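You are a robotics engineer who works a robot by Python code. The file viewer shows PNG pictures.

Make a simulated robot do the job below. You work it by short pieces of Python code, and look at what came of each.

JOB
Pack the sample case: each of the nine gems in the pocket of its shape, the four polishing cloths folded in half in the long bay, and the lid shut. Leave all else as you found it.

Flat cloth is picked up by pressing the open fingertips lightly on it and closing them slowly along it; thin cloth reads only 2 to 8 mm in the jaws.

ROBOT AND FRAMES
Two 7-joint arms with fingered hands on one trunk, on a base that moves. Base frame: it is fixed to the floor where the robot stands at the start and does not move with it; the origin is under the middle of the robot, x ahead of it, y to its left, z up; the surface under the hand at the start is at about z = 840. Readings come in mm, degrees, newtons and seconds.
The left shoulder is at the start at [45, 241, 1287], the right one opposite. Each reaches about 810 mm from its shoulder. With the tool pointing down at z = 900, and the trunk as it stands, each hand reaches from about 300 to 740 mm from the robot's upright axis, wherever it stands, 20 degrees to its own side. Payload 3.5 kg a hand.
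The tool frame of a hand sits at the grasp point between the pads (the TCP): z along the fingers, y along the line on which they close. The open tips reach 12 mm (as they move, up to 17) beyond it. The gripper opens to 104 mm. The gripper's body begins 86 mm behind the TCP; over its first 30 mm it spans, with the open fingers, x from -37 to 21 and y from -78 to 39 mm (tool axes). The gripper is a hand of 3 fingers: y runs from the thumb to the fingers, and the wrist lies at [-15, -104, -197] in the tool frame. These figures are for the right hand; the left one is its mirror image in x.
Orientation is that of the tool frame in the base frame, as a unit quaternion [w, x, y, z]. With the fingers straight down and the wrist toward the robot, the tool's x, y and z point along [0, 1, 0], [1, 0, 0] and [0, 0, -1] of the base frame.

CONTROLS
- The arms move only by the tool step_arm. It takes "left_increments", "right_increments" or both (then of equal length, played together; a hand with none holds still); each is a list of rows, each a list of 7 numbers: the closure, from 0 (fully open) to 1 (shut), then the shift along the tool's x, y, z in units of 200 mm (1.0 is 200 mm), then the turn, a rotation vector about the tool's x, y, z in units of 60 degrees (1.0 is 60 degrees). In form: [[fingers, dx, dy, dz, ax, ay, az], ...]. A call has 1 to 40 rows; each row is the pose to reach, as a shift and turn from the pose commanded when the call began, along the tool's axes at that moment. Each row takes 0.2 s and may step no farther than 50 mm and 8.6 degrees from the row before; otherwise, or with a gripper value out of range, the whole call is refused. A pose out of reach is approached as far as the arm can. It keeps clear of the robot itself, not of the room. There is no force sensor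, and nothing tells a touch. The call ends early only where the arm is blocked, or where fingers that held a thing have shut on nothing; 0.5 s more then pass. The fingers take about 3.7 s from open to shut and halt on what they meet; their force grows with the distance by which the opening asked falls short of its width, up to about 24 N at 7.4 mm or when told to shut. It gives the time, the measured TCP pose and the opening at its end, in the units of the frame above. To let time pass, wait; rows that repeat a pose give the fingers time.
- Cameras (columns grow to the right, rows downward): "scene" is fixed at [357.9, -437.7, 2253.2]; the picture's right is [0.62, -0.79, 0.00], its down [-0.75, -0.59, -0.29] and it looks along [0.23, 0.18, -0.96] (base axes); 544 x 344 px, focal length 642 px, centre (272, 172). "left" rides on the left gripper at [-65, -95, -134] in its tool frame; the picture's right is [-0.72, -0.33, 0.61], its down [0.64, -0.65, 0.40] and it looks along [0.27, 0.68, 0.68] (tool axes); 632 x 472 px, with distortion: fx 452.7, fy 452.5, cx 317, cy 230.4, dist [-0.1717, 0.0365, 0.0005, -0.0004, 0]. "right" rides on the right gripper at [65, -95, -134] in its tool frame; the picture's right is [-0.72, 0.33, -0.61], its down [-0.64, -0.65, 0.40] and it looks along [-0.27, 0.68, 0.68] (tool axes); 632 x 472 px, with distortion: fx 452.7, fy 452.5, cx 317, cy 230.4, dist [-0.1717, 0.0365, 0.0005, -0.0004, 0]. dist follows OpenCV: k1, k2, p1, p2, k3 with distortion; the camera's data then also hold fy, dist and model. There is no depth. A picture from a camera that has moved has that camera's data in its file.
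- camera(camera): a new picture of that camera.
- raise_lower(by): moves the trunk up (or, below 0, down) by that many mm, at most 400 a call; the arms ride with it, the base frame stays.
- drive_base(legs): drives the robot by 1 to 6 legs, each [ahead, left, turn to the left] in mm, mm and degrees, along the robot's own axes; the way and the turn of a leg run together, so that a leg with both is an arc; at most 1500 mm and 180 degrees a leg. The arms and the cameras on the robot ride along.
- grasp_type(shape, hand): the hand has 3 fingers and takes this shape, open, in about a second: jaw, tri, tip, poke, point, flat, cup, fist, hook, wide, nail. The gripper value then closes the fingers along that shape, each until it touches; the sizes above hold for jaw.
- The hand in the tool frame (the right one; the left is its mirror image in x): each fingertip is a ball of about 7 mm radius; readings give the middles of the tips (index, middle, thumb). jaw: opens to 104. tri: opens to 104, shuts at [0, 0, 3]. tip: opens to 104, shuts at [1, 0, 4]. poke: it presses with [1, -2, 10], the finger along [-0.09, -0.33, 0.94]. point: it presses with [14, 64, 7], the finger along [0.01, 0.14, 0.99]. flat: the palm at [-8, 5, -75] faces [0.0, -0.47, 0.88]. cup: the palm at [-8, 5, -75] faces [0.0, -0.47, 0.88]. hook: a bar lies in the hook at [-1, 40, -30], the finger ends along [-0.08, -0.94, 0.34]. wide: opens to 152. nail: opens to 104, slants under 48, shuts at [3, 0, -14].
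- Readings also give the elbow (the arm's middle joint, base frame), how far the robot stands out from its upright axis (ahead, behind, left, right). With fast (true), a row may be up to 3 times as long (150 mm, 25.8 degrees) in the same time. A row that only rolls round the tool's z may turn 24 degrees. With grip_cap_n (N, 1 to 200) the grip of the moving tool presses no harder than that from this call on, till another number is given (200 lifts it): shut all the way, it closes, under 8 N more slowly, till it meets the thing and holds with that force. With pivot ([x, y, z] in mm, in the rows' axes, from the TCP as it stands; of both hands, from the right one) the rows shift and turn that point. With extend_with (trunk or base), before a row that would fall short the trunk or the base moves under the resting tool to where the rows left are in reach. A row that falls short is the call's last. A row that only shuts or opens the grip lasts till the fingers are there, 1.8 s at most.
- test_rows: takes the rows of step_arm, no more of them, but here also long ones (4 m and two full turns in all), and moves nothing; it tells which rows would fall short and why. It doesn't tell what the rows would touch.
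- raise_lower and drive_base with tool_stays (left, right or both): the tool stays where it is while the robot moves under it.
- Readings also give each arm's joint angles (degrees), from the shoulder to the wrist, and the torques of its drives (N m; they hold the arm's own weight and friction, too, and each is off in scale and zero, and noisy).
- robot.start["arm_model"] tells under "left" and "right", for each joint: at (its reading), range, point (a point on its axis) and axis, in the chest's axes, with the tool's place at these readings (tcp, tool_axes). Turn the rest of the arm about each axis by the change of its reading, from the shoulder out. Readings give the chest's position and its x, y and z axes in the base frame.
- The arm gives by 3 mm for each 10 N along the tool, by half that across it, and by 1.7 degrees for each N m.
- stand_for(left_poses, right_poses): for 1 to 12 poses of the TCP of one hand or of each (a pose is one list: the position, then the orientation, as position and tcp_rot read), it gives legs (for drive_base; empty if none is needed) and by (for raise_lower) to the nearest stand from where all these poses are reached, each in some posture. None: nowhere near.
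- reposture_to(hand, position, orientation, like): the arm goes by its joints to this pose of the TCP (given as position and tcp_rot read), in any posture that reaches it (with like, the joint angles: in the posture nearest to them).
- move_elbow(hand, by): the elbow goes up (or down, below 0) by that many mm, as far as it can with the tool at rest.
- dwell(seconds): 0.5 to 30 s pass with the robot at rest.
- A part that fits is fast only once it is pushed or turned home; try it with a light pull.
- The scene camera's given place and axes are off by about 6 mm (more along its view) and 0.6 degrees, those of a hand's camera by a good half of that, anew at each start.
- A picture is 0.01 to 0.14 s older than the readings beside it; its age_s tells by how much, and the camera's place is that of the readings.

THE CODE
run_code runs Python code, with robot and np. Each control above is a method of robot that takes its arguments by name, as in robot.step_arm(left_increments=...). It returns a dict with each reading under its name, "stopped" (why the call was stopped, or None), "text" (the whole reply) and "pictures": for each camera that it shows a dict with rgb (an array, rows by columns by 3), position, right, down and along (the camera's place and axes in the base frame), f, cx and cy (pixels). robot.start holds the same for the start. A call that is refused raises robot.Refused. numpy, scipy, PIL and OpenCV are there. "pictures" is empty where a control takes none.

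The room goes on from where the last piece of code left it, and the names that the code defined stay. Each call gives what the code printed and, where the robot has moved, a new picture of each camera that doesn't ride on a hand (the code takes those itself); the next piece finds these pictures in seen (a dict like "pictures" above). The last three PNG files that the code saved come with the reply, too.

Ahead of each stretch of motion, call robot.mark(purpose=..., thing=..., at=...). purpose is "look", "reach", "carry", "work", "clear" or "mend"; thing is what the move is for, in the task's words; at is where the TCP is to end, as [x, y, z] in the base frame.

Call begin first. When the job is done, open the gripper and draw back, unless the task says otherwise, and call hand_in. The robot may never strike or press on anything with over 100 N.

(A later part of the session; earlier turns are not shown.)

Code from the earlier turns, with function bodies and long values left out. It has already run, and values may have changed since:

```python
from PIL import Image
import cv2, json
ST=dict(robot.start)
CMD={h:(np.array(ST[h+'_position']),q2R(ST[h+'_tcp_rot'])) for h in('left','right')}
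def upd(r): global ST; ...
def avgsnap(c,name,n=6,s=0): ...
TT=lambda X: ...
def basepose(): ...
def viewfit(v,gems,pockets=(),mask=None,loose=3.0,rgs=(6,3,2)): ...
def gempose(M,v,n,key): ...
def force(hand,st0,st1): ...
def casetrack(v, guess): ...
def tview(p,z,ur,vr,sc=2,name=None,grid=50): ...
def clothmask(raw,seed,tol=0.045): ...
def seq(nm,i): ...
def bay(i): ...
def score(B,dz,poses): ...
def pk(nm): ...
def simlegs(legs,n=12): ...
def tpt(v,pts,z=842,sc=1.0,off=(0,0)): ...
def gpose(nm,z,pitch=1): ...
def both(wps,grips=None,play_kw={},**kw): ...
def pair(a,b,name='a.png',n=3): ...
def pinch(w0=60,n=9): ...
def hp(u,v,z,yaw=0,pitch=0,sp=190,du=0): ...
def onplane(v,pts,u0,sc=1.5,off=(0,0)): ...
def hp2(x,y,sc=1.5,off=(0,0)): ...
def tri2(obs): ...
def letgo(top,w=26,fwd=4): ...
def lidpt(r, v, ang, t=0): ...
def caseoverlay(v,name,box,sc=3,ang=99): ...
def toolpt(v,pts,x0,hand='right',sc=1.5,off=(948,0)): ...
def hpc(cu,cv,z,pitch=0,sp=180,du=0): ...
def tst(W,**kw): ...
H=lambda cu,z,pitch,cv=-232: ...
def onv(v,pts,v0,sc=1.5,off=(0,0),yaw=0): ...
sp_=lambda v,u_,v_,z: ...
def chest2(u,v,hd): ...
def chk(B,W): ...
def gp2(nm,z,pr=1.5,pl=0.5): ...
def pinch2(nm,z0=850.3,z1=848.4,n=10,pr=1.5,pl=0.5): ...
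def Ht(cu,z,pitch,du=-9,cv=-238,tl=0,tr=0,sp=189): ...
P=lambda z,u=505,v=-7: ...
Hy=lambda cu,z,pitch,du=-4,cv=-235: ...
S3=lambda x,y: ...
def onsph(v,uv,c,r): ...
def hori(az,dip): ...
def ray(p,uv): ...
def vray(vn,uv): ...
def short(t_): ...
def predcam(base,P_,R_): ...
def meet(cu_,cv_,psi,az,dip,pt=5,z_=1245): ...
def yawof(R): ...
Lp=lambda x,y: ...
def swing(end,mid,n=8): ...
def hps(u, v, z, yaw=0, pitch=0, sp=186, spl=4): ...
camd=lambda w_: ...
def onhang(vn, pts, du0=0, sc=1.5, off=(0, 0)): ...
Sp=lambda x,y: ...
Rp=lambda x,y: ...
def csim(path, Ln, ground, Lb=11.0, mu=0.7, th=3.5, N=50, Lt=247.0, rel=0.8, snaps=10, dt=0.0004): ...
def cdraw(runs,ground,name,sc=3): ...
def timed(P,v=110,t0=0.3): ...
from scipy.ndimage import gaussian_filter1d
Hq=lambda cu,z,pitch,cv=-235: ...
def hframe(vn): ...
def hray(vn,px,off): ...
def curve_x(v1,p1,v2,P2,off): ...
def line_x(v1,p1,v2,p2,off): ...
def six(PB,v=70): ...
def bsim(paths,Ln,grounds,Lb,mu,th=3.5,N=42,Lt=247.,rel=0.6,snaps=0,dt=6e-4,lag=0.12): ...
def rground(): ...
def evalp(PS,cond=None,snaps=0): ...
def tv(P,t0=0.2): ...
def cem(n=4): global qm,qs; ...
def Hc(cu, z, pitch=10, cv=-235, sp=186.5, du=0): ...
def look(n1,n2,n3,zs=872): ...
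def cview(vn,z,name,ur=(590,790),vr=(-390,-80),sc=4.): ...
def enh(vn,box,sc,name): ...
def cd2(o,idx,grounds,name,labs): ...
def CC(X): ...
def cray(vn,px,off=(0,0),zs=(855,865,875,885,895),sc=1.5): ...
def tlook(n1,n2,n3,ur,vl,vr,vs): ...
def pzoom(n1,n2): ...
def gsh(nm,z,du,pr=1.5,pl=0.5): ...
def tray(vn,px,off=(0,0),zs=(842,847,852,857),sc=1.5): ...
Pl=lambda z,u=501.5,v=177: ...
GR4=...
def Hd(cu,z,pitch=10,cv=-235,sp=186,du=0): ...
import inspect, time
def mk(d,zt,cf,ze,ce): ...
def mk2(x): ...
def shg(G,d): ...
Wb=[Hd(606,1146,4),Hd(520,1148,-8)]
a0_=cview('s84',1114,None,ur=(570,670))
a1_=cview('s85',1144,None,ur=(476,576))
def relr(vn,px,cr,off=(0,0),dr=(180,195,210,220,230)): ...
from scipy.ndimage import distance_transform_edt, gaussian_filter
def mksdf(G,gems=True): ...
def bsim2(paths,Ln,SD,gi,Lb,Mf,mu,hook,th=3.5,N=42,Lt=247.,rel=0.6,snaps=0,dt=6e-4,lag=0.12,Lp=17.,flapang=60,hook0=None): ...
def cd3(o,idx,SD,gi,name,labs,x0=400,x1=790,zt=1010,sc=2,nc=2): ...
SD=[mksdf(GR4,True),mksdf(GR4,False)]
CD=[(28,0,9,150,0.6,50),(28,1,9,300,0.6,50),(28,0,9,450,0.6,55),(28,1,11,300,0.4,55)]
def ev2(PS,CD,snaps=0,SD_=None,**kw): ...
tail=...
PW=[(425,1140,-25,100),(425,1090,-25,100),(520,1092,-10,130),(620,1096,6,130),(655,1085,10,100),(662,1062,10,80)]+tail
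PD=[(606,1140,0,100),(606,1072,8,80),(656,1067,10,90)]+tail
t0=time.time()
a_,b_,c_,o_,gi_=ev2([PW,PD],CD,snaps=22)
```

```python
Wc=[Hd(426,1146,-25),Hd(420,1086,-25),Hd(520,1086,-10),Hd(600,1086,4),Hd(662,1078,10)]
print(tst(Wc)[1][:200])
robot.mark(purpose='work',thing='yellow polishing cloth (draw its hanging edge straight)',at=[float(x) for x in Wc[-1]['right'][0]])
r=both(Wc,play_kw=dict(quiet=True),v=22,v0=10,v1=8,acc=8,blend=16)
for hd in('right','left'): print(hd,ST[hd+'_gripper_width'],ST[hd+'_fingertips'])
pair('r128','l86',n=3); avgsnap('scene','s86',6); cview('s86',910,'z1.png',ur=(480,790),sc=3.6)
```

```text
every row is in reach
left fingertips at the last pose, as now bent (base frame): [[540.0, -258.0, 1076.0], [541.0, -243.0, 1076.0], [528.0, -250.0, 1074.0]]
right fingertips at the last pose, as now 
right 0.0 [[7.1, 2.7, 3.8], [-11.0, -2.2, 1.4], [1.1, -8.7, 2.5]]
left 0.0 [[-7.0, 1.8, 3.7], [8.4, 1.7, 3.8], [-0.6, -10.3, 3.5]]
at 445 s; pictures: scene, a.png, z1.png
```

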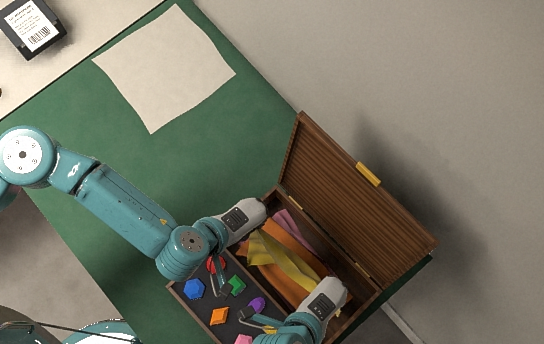

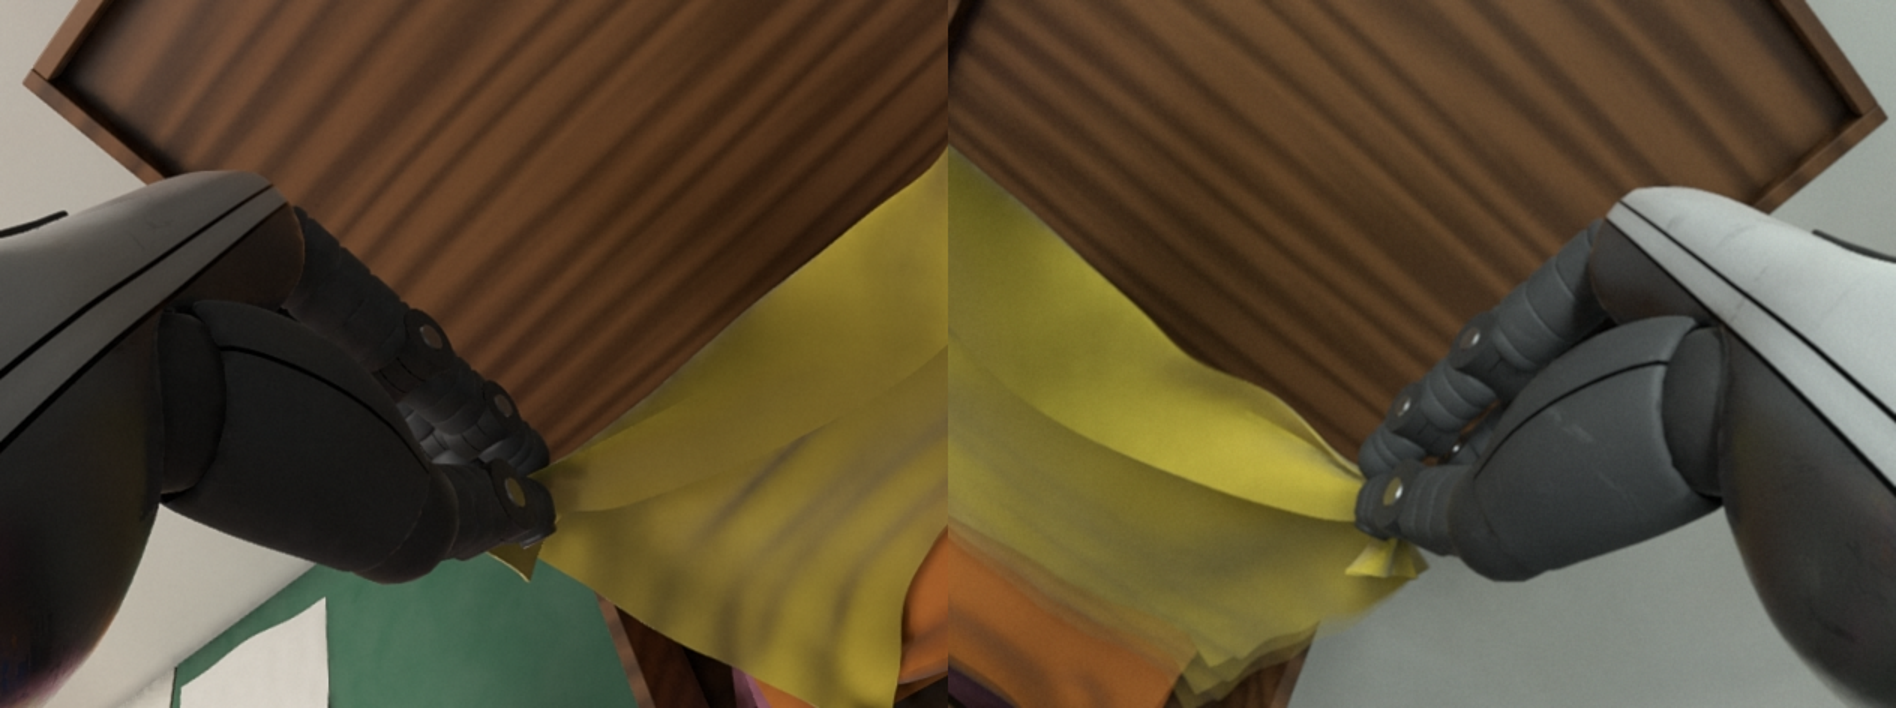

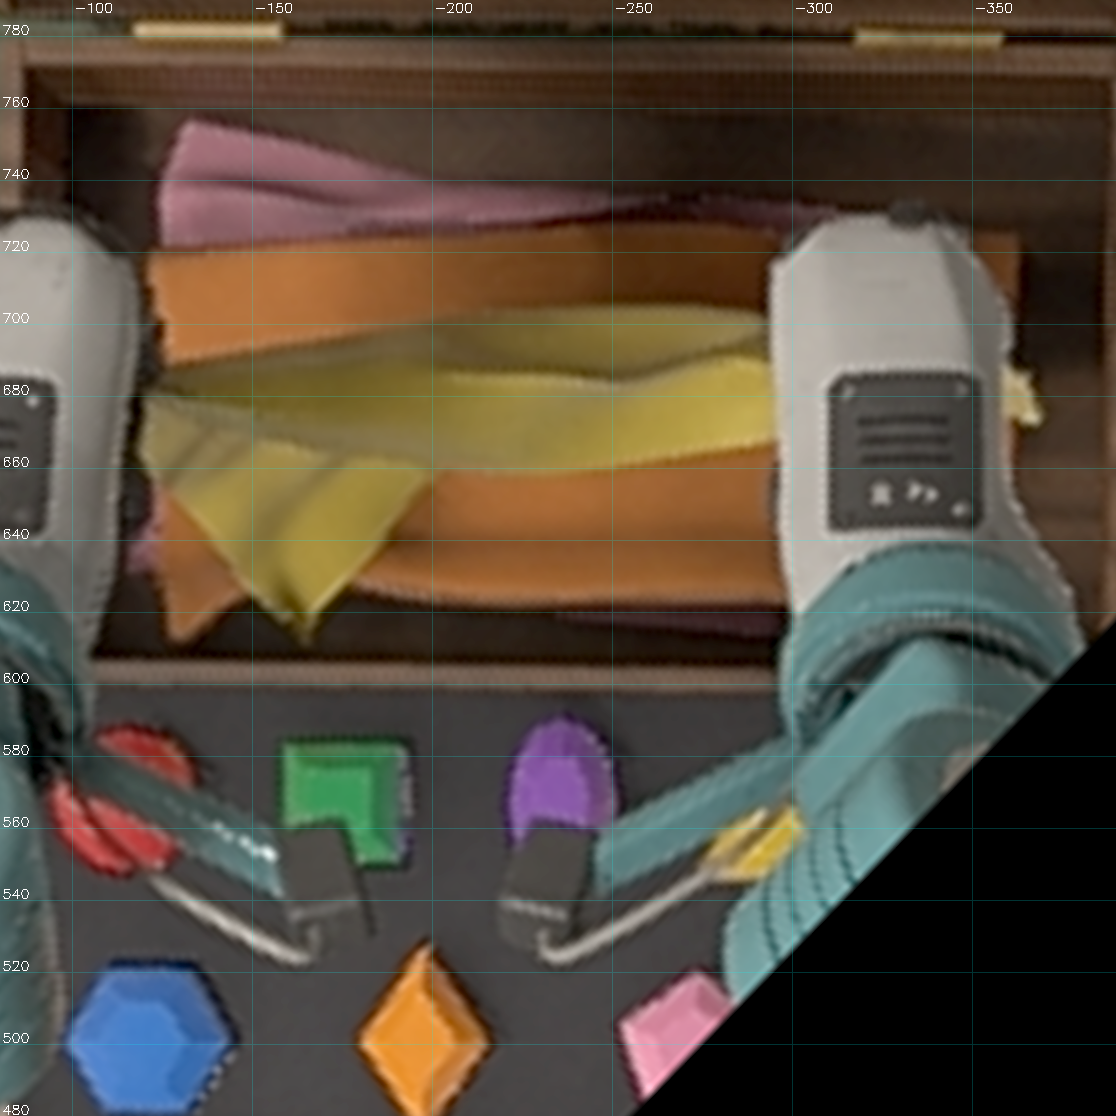

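```python
upd(robot.dwell(seconds=1))
pair('r129','l87',n=3); avgsnap('scene','s87',6); cview('s87',872,'z1.png')
enh('r129',(0,280,330,472),5,'z2.png')
```

```text
at 446 s; pictures: scene, a.png, z1.png, z2.png
```

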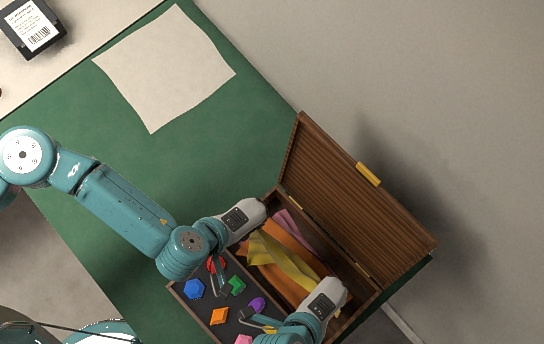

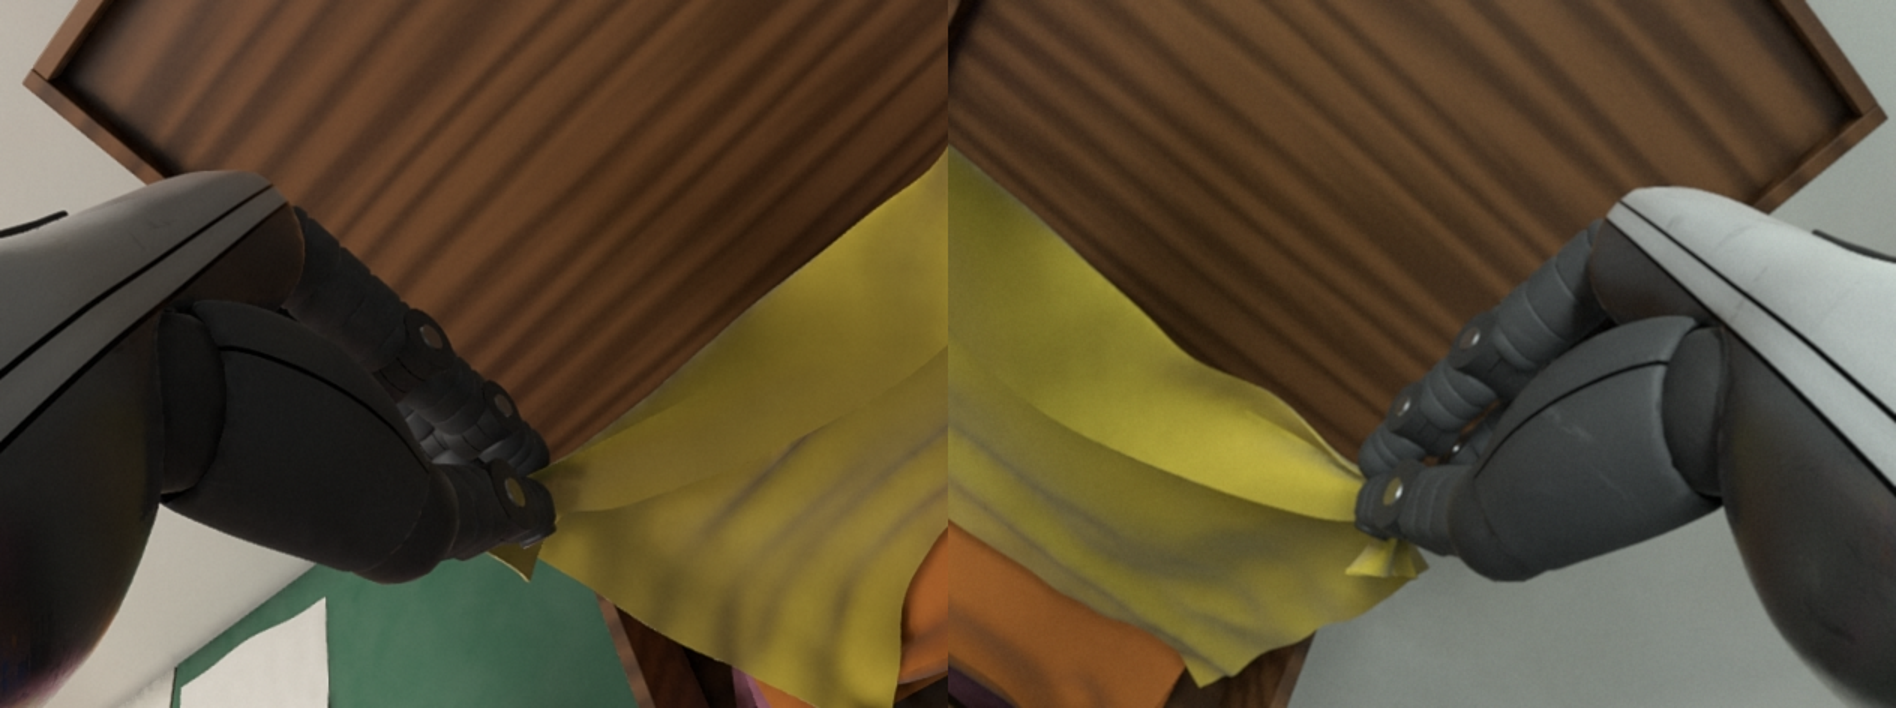

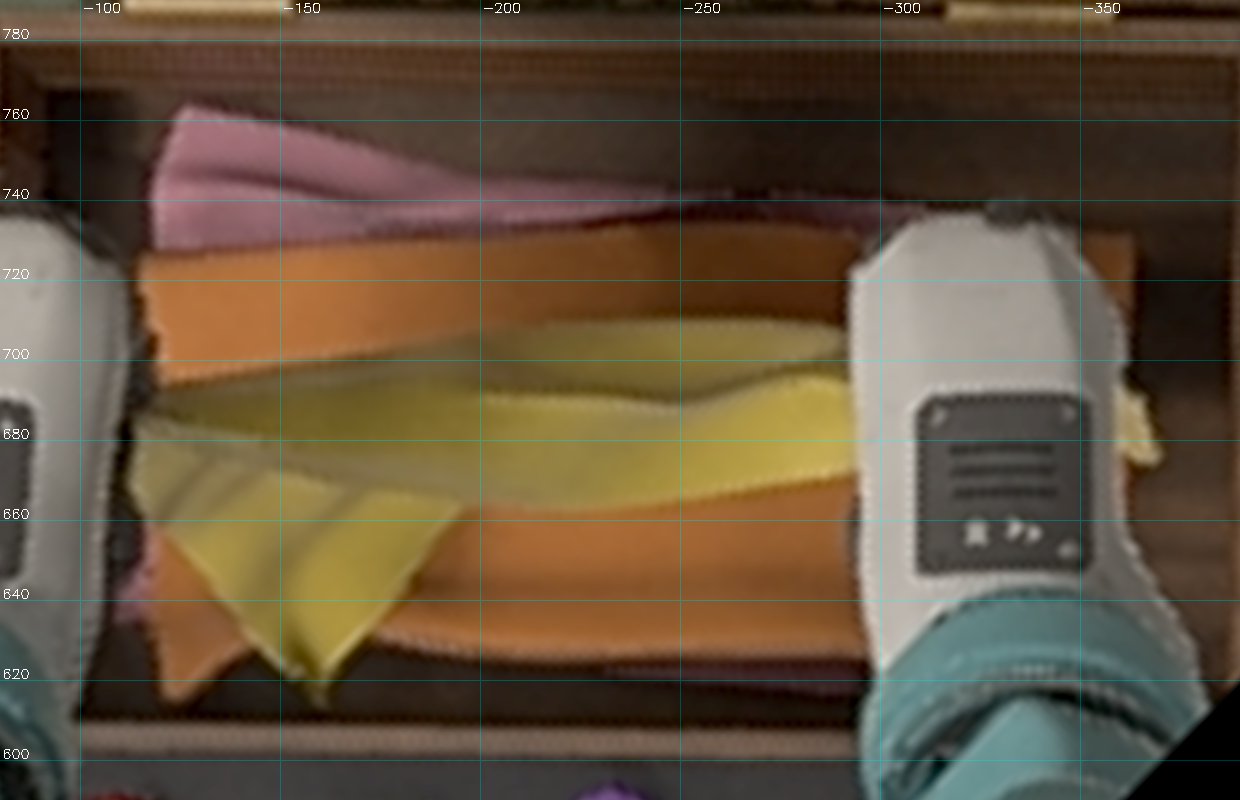

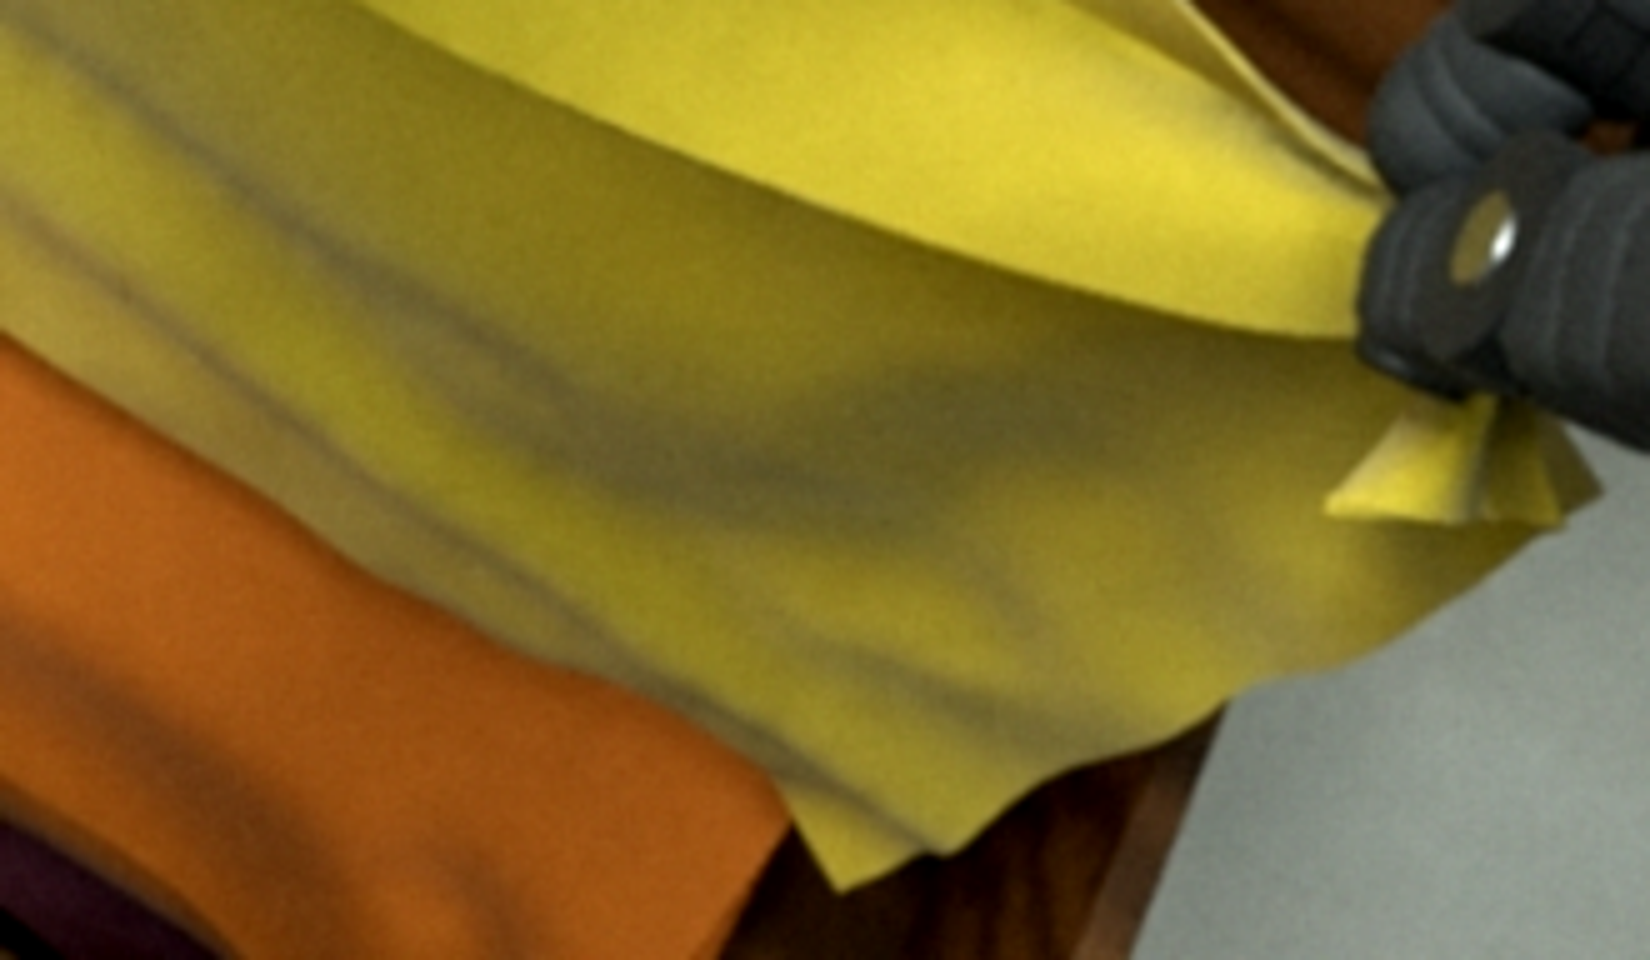

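```python
for px in [(955,523),(1060,590),(1180,655),(1200,685)]: print('R129',px,relr('r129',px,(662,1078),(948,0),dr=(195,205,215,225)))
Wd=[Hd(655,1108,10),Hd(616,1108,10)]
robot.mark(purpose='carry',thing='yellow polishing cloth',at=[float(x) for x in Wd[-1]['right'][0]])
r=both(Wd,play_kw=dict(quiet=True),v=16,v0=8,v1=5,acc=5,blend=16)
upd(robot.dwell(seconds=0.8))
pair('r130','l88',n=3); avgsnap('scene','s88',6); cview('s88',890,'z1.png')
```

```text
R129 (955, 523) [(7, -234, 195), (11, -233, 205), (15, -232, 215), (19, -232, 225)]
R129 (1060, 590) [(10, -287, 195), (14, -288, 205), (18, -289, 215), (22, -290, 225)]
R129 (1180, 655) [(16, -349, 195), (20, -352, 205), (24, -355, 215), (28, -358, 225)]
R129 (1200, 685) [(8, -364, 195), (12, -368, 205), (16, -371, 215), (20, -374, 225)]
at 450 s; pictures: scene, a.png, z1.png
```

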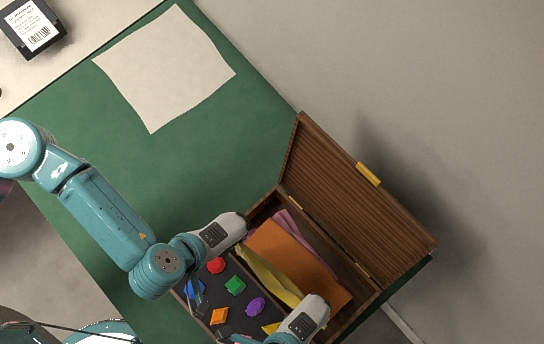

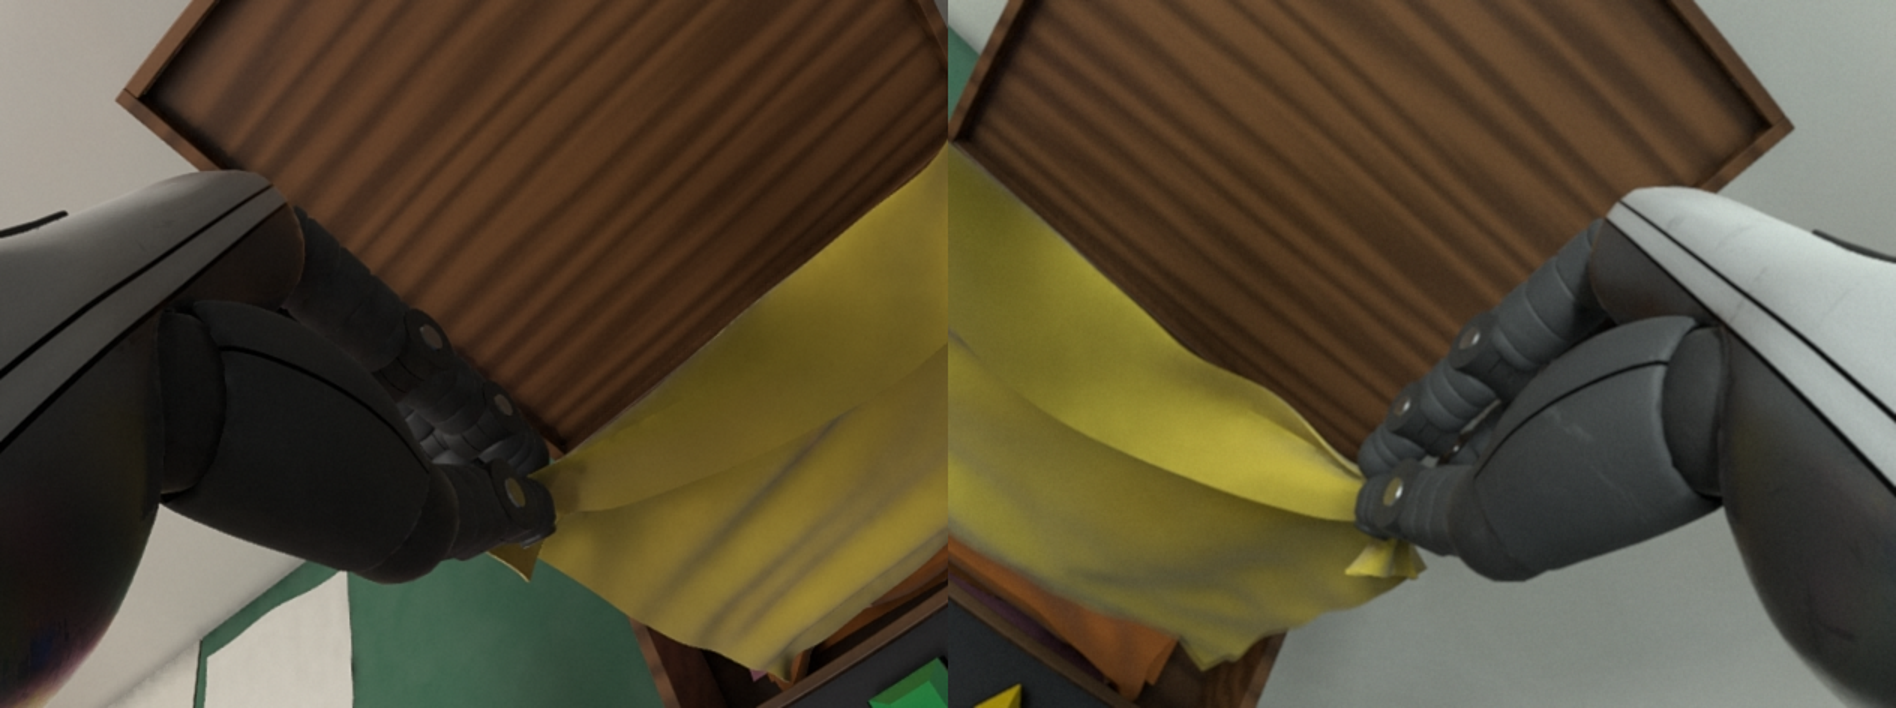

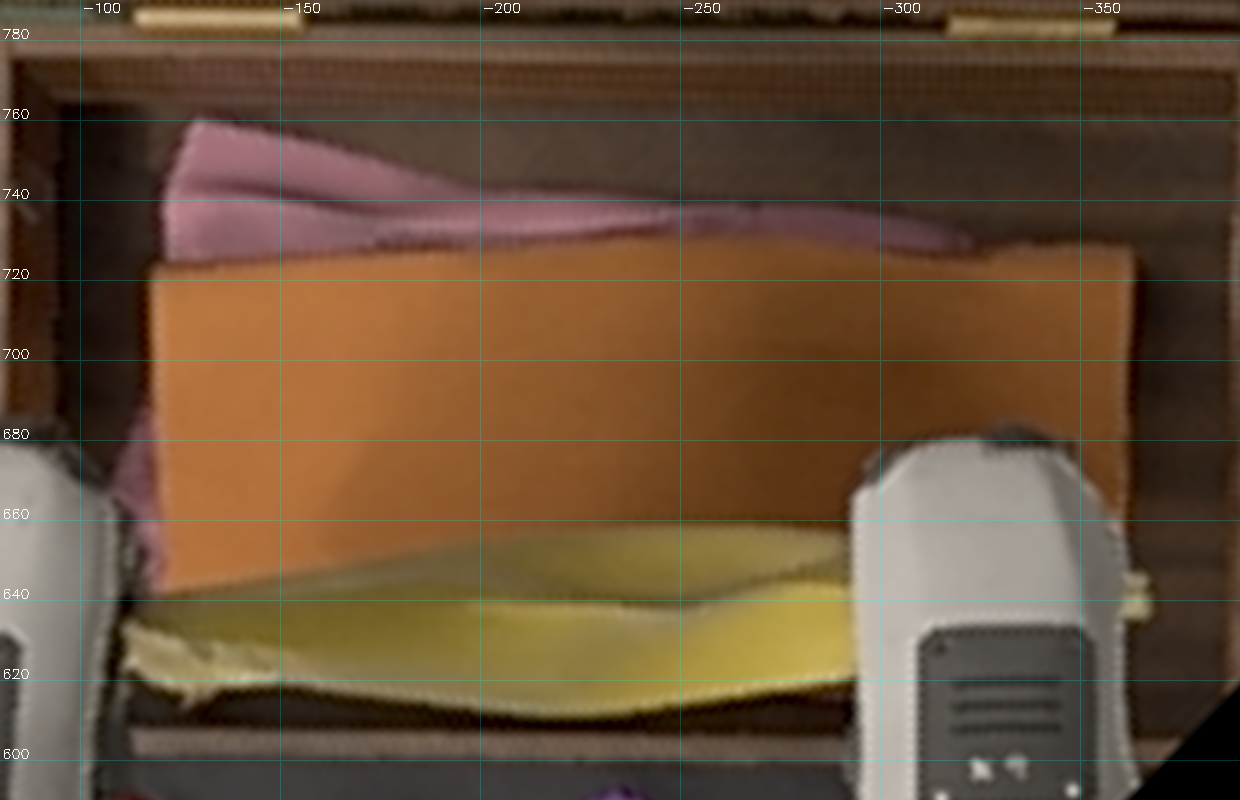

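```python
We=[Hd(605,1100,10,du=6),Hd(605,1068,10,du=6),Hd(658,1064,12),Hd(705,1017,15)]
print(tst(We)[1][:40])
robot.mark(purpose='work',thing='yellow polishing cloth (fold in the bay)',at=[float(x) for x in We[-1]['right'][0]])
r=both(We,play_kw=dict(quiet=True),v=14,v0=8,v1=6,acc=4,blend=10)
pair('r131','l89',n=3); avgsnap('scene','s89',6); cview('s89',868,'z1.png')
```

```text
every row is in reach
left fingertips at
at 453 s; pictures: scene, a.png, z1.png
```

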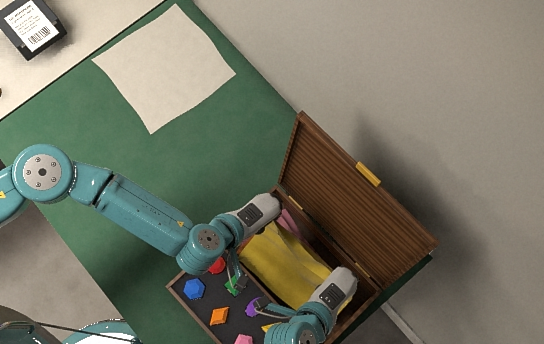

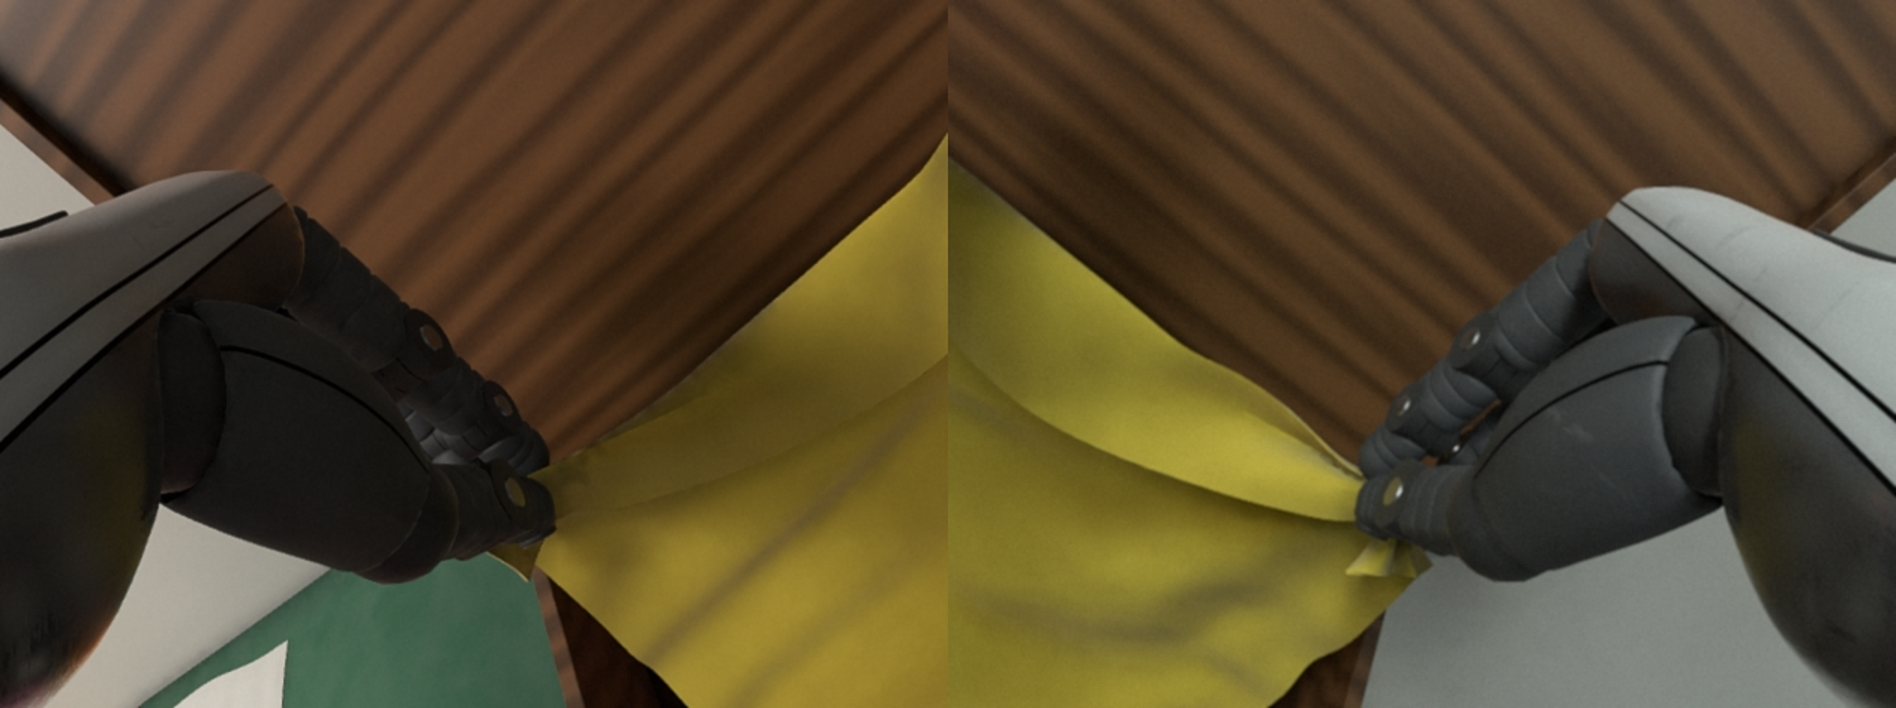

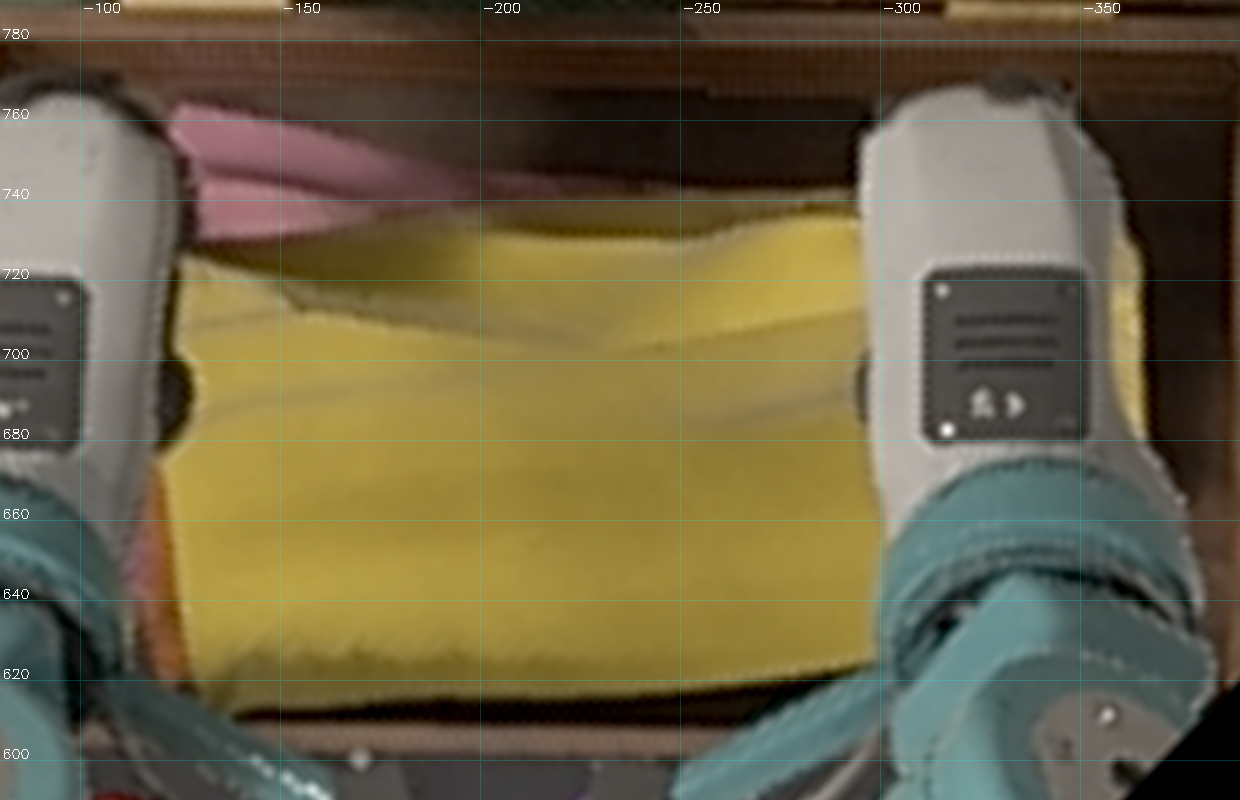

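```python
Wf=[Hd(753,971,18),Hd(755,957,16),Hd(712,957,4,du=-3),Hd(672,936,-10,du=-6)]
print(tst(Wf+[Hd(632,908,-18,du=-8),Hd(645,888,-18,du=-8)])[1][:400])
robot.mark(purpose='work',thing='yellow polishing cloth (fold in the bay)',at=[float(x) for x in Wf[-1]['right'][0]])
r=both(Wf,play_kw=dict(quiet=True),v=16,v0=8,v1=6,acc=4,blend=10)
pair('r132','l90',n=3); avgsnap('scene','s90',6); cview('s90',872,'z1.png')
```

```text
every row is in reach
left fingertips at the last pose, as now bent (base frame): [[517.0, -255.0, 883.0], [519.0, -240.0, 883.0], [507.0, -247.0, 887.0]]
right fingertips at the last pose, as now bent (base frame): [[501.0, -426.0, 883.0], [493.0, -443.0, 885.0], [490.0, -430.0, 887.0]]
at 457 s; pictures: scene, a.png, z1.png
```

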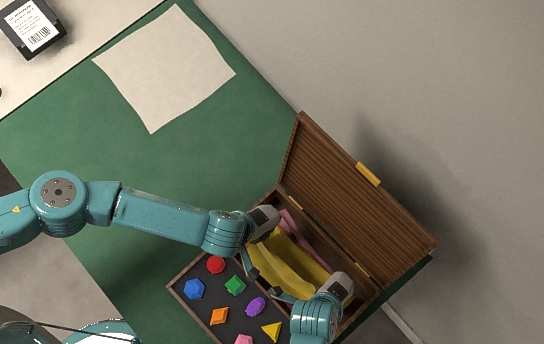

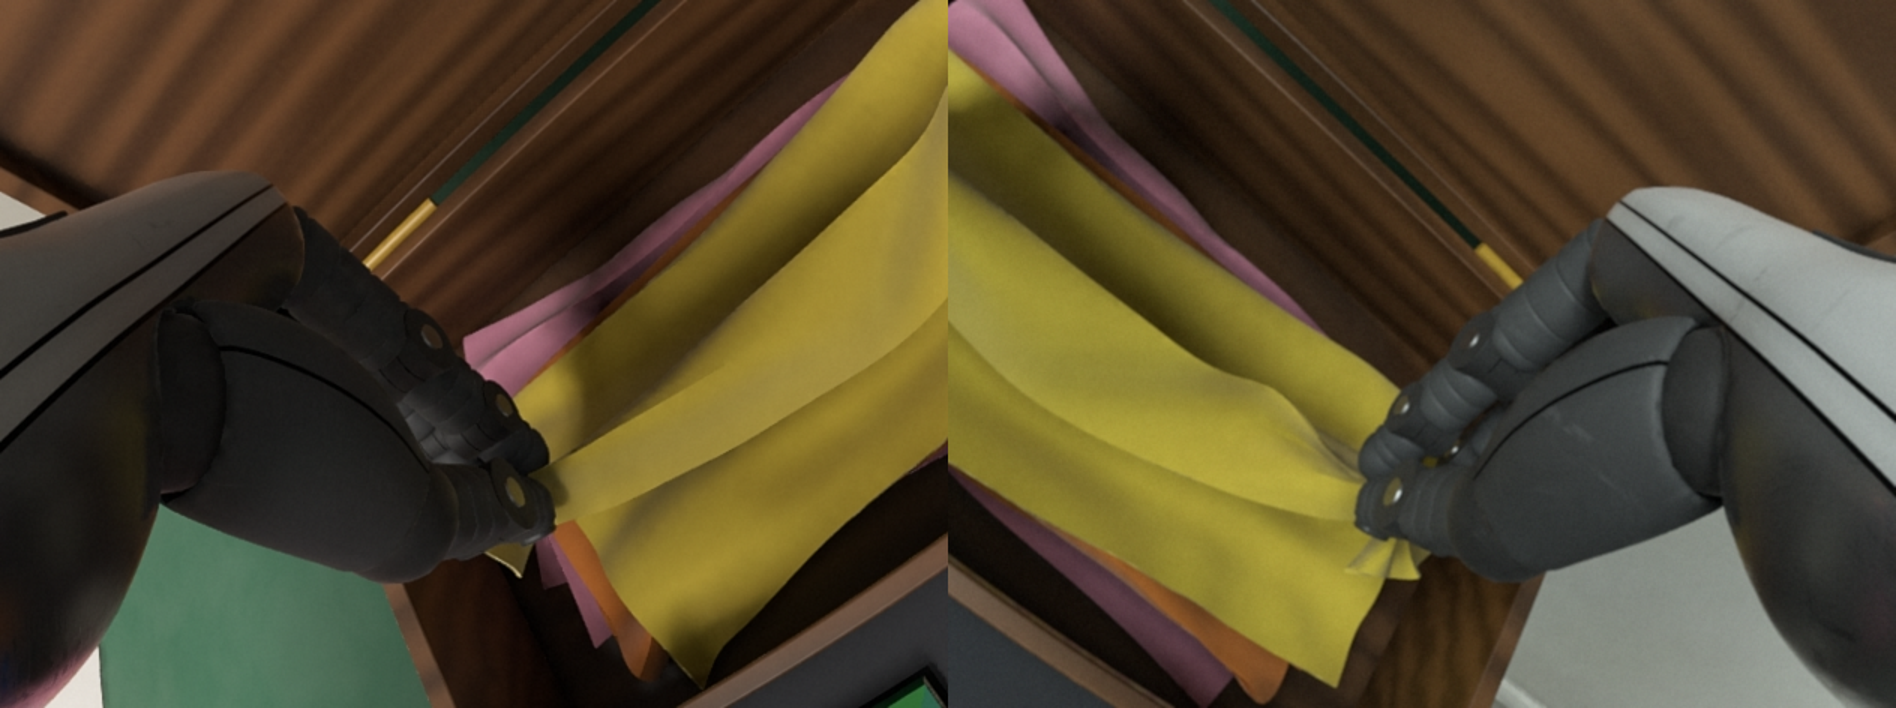

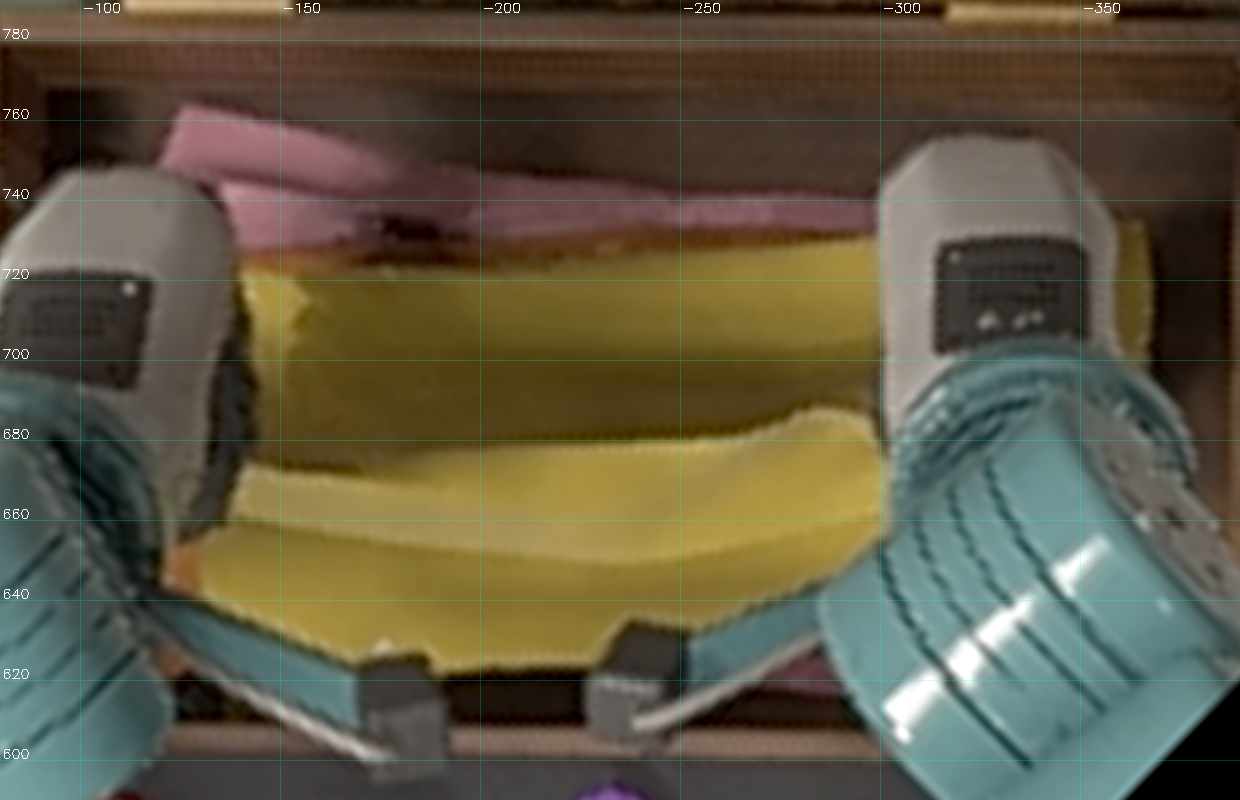

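```python
for px in [(703,685),(725,640),(830,535),(945,443),(578,525)]: print('L',px,cray('l90',px))
for px in [(1338,686),(1200,618),(1050,530),(955,467),(1385,582)]: print('R',px,cray('r132',px,off=(948,0)))
print('fold')
for px in [(520,397),(700,235),(850,75)]: print('L',px,cray('l90',px))
for px in [(1400,388),(1200,248),(1000,85)]: print('R',px,cray('r132',px,off=(948,0)))
```

```text
L (703, 685) [[606, -135, 855], [606, -138, 865], [606, -141, 875], [606, -144, 885], [605, -147, 895]]
L (725, 640) [[614, -149, 855], [614, -152, 865], [613, -154, 875], [613, -156, 885], [612, -159, 895]]
L (830, 535) [[623, -195, 855], [622, -196, 865], [621, -196, 875], [620, -197, 885], [619, -197, 895]]
L (945, 443) [[624, -240, 855], [623, -239, 865], [622, -237, 875], [621, -236, 885], [620, -234, 895]]
L (578, 525) [[675, -126, 855], [672, -130, 865], [668, -133, 875], [665, -136, 885], [662, -140, 895]]
R (1338, 686) [[637, -375, 855], [636, -370, 865], [634, -365, 875], [633, -360, 885], [632, -355, 895]]
R (1200, 618) [[631, -320, 855], [630, -317, 865], [629, -315, 875], [628, -312, 885], [627, -310, 895]]
R (1050, 530) [[628, -265, 855], [627, -265, 865], [626, -265, 875], [625, -265, 885], [624, -264, 895]]
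R (955, 467) [[626, -232, 855], [625, -233, 865], [624, -234, 875], [624, -235, 885], [623, -237, 895]]
R (1385, 582) [[678, -373, 855], [675, -368, 865], [672, -363, 875], [669, -358, 885], [666, -353, 895]]
fold
L (520, 397) [[732, -133, 855], [726, -136, 865], [720, -139, 875], [715, -142, 885], [709, -145, 895]]
L (700, 235) [[735, -227, 855], [729, -226, 865], [723, -226, 875], [718, -225, 885], [712, -224, 895]]
L (850, 75) [[745, -311, 855], [738, -306, 865], [732, -302, 875], [726, -297, 885], [720, -293, 895]]
R (1400, 388) [[747, -338, 855], [741, -335, 865], [735, -332, 875], [729, -328, 885], [723, -325, 895]]
R (1200, 248) [[737, -243, 855], [731, -244, 865], [726, -244, 875], [720, -245, 885], [714, -246, 895]]
R (1000, 85) [[734, -149, 855], [728, -154, 865], [723, -159, 875], [717, -164, 885], [712, -169, 895]]
at 457 s; pictures: none, as the robot has not moved
```

```python
CD2=[(28,1,9,300,0.6,10),(34,1,9,450,0.6,10),(28,1,11,300,0.5,10),(34,1,9,200,0.7,10)]
def pre(d): return [(610,1100,8,100),(610,1070,8,80),(658+d/2,1064+d/2,12,80),(705+d/2,1017+d/2,15,80),(753,971+d*0.6,18,80),(755,957,16,60),(712,957,4,80),(672,936,-10,80)]
t0=time.time(); a_,b_,c_,o_,gi_=ev2([pre(d) for d in(10,18,26)],CD2,snaps=2,SD_=SD,rel=0.0)
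z_=o_[-2]; print(np.c_[z_[:,-1].real,z_[:,-1].imag,z_.real.max(1)].round(0).reshape(3,4,3).tolist())
cd3(o_,range(12),SD,gi_,'z1.png',[str(CD2[i%4]) for i in range(12)],x0=590,zt=970,sc=2.2,nc=4)
```

```text
[[[617.0, 884.0, 617.0], [617.0, 890.0, 617.0], [617.0, 884.0, 617.0], [617.0, 890.0, 617.0]], [[617.0, 884.0, 617.0], [617.0, 890.0, 617.0], [617.0, 884.0, 617.0], [617.0, 890.0, 617.0]], [[617.0, 884.0, 617.0], [617.0, 890.0, 617.0], [617.0, 884.0, 617.0], [617.0, 890.0, 617.0]]]
at 457 s; pictures: z1.png
```

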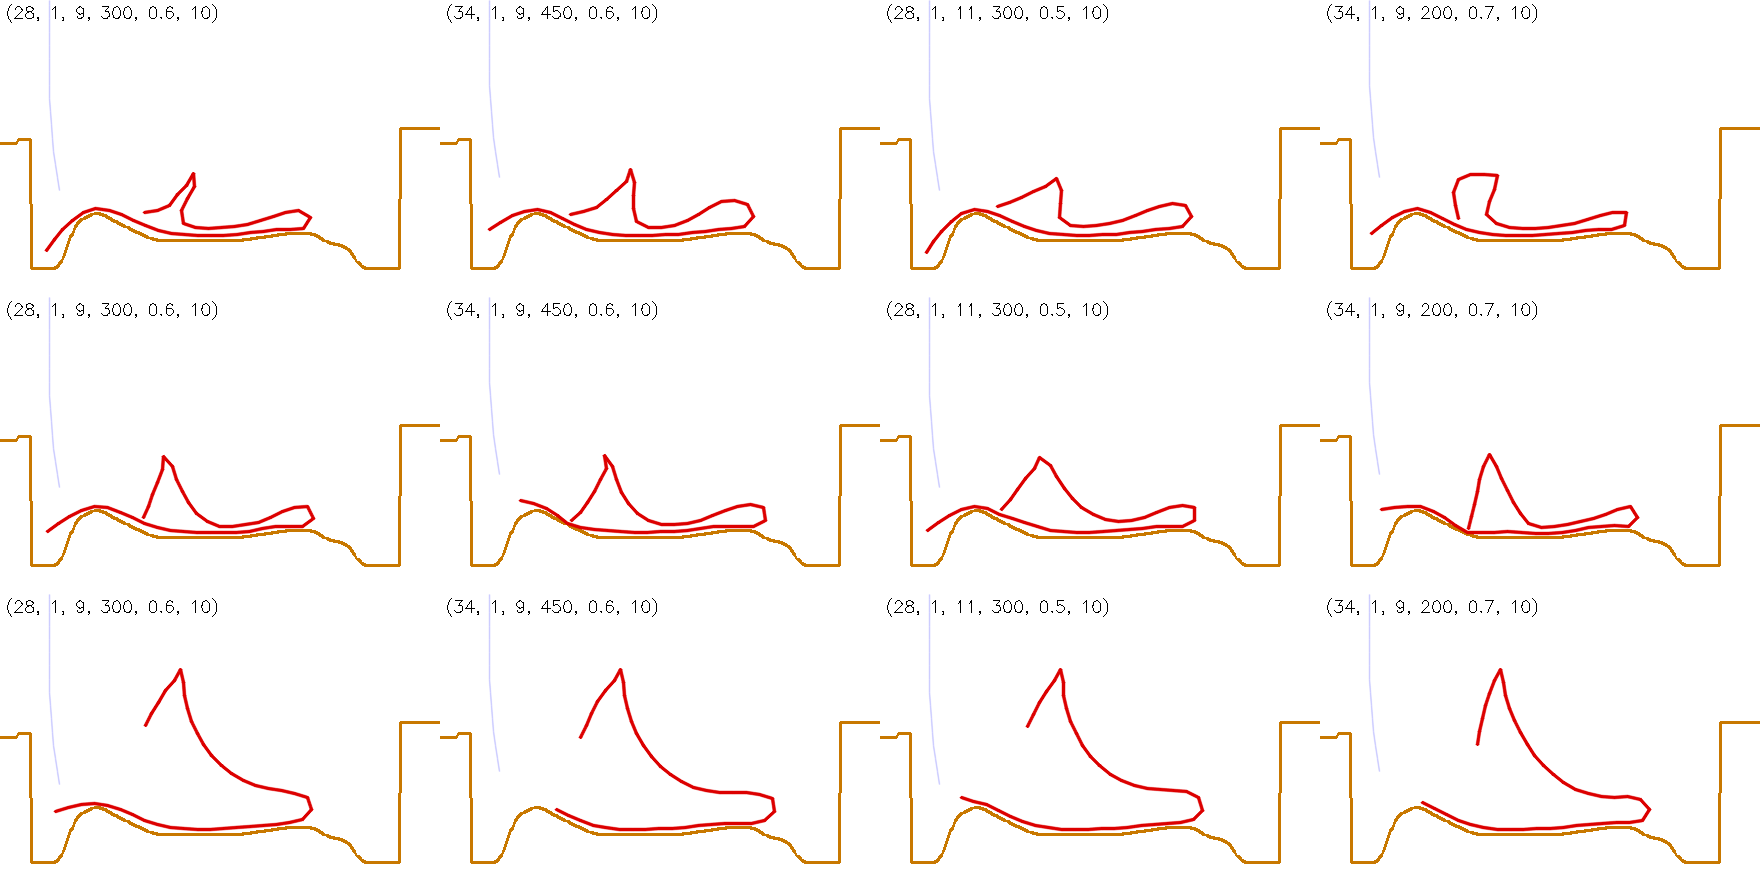

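```python
CD2=[(34,1,9,300,0.6,10),(34,1,9,450,0.6,10),(34,1,8,150,0.6,10),(28,1,9,200,0.7,10),(34,0,9,250,0.7,10)]
SD2=[mksdf(shg(GR4,4),False),mksdf(GR4,False)]
P0=pre(19)+[(660,936,-10,60),(672,936,-10,60)]
def p2(x): return P0+[(720,x[0]+8,6,90),(756,x[0],16,80),(x[1],x[2],6,70),(x[3],x[4],-12,80),(x[5],x[6],-18,70),(x[7],889,-18,50)]
PS=[P0+[(cf,zf,-18,70),(ce,889,-18,50)] for cf,zf,ce in [(630,910,630),(636,910,636),(640,906,642),(626,908,632)]]
PS+=[p2(x) for x in [(945,725,935,685,928,648,906,648),(935,725,925,685,922,650,904,652),(925,730,920,690,920,652,902,654),(955,725,945,680,930,642,908,646)]]
t0=time.time(); a_,b_,c_,o_,gi_=ev2(PS,CD2,snaps=0,SD_=SD2,flapang=50); print(time.time()-t0); print(np.c_[a_,b_,c_].round(0))
cd3(o_,[i*5+j for i in range(8) for j in range(5)],SD2,gi_,'z1.png',['%d/%d'%(i//5,i%5) for i in range(40)],x0=595,x1=780,zt=920,sc=2,nc=5)
```

```text
5.238084554672241
[[ 43.  45.  44.  21.  33.  32.  34.  30.  12.  20. 114. 116. 111. 110. 110.]
 [ 41.  43.  39.  19.  30.  33.  33.  29.  12.  19. 118. 116. 114. 110. 111.]
 [ 39.  41.  39.  14.  26.  33.  32.   4.   7.  18. 119. 117. 115. 113. 113.]
 [ 43.  44.  42.  21.  34.  32.  33.  30.  12.  19. 114. 115. 112. 109. 108.]
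 [ 28.  39.  45.  12.  19.   6.  30.  45.   4.  17. 110. 118. 106. 114. 108.]
 [ 41.  32.  47.   9.  57.  41.  23.  47.   8.  57. 106. 120. 108. 115. 113.]
 [ 48.  40.  48.  57.  59.  48.  40.  48.  57.  59. 107. 106. 109. 117. 113.]
 [ 38.  40.  30.  13.  24.  32.  32.  19.   5.  17. 119. 118. 103. 114. 113.]]
at 457 s; pictures: z1.png
```

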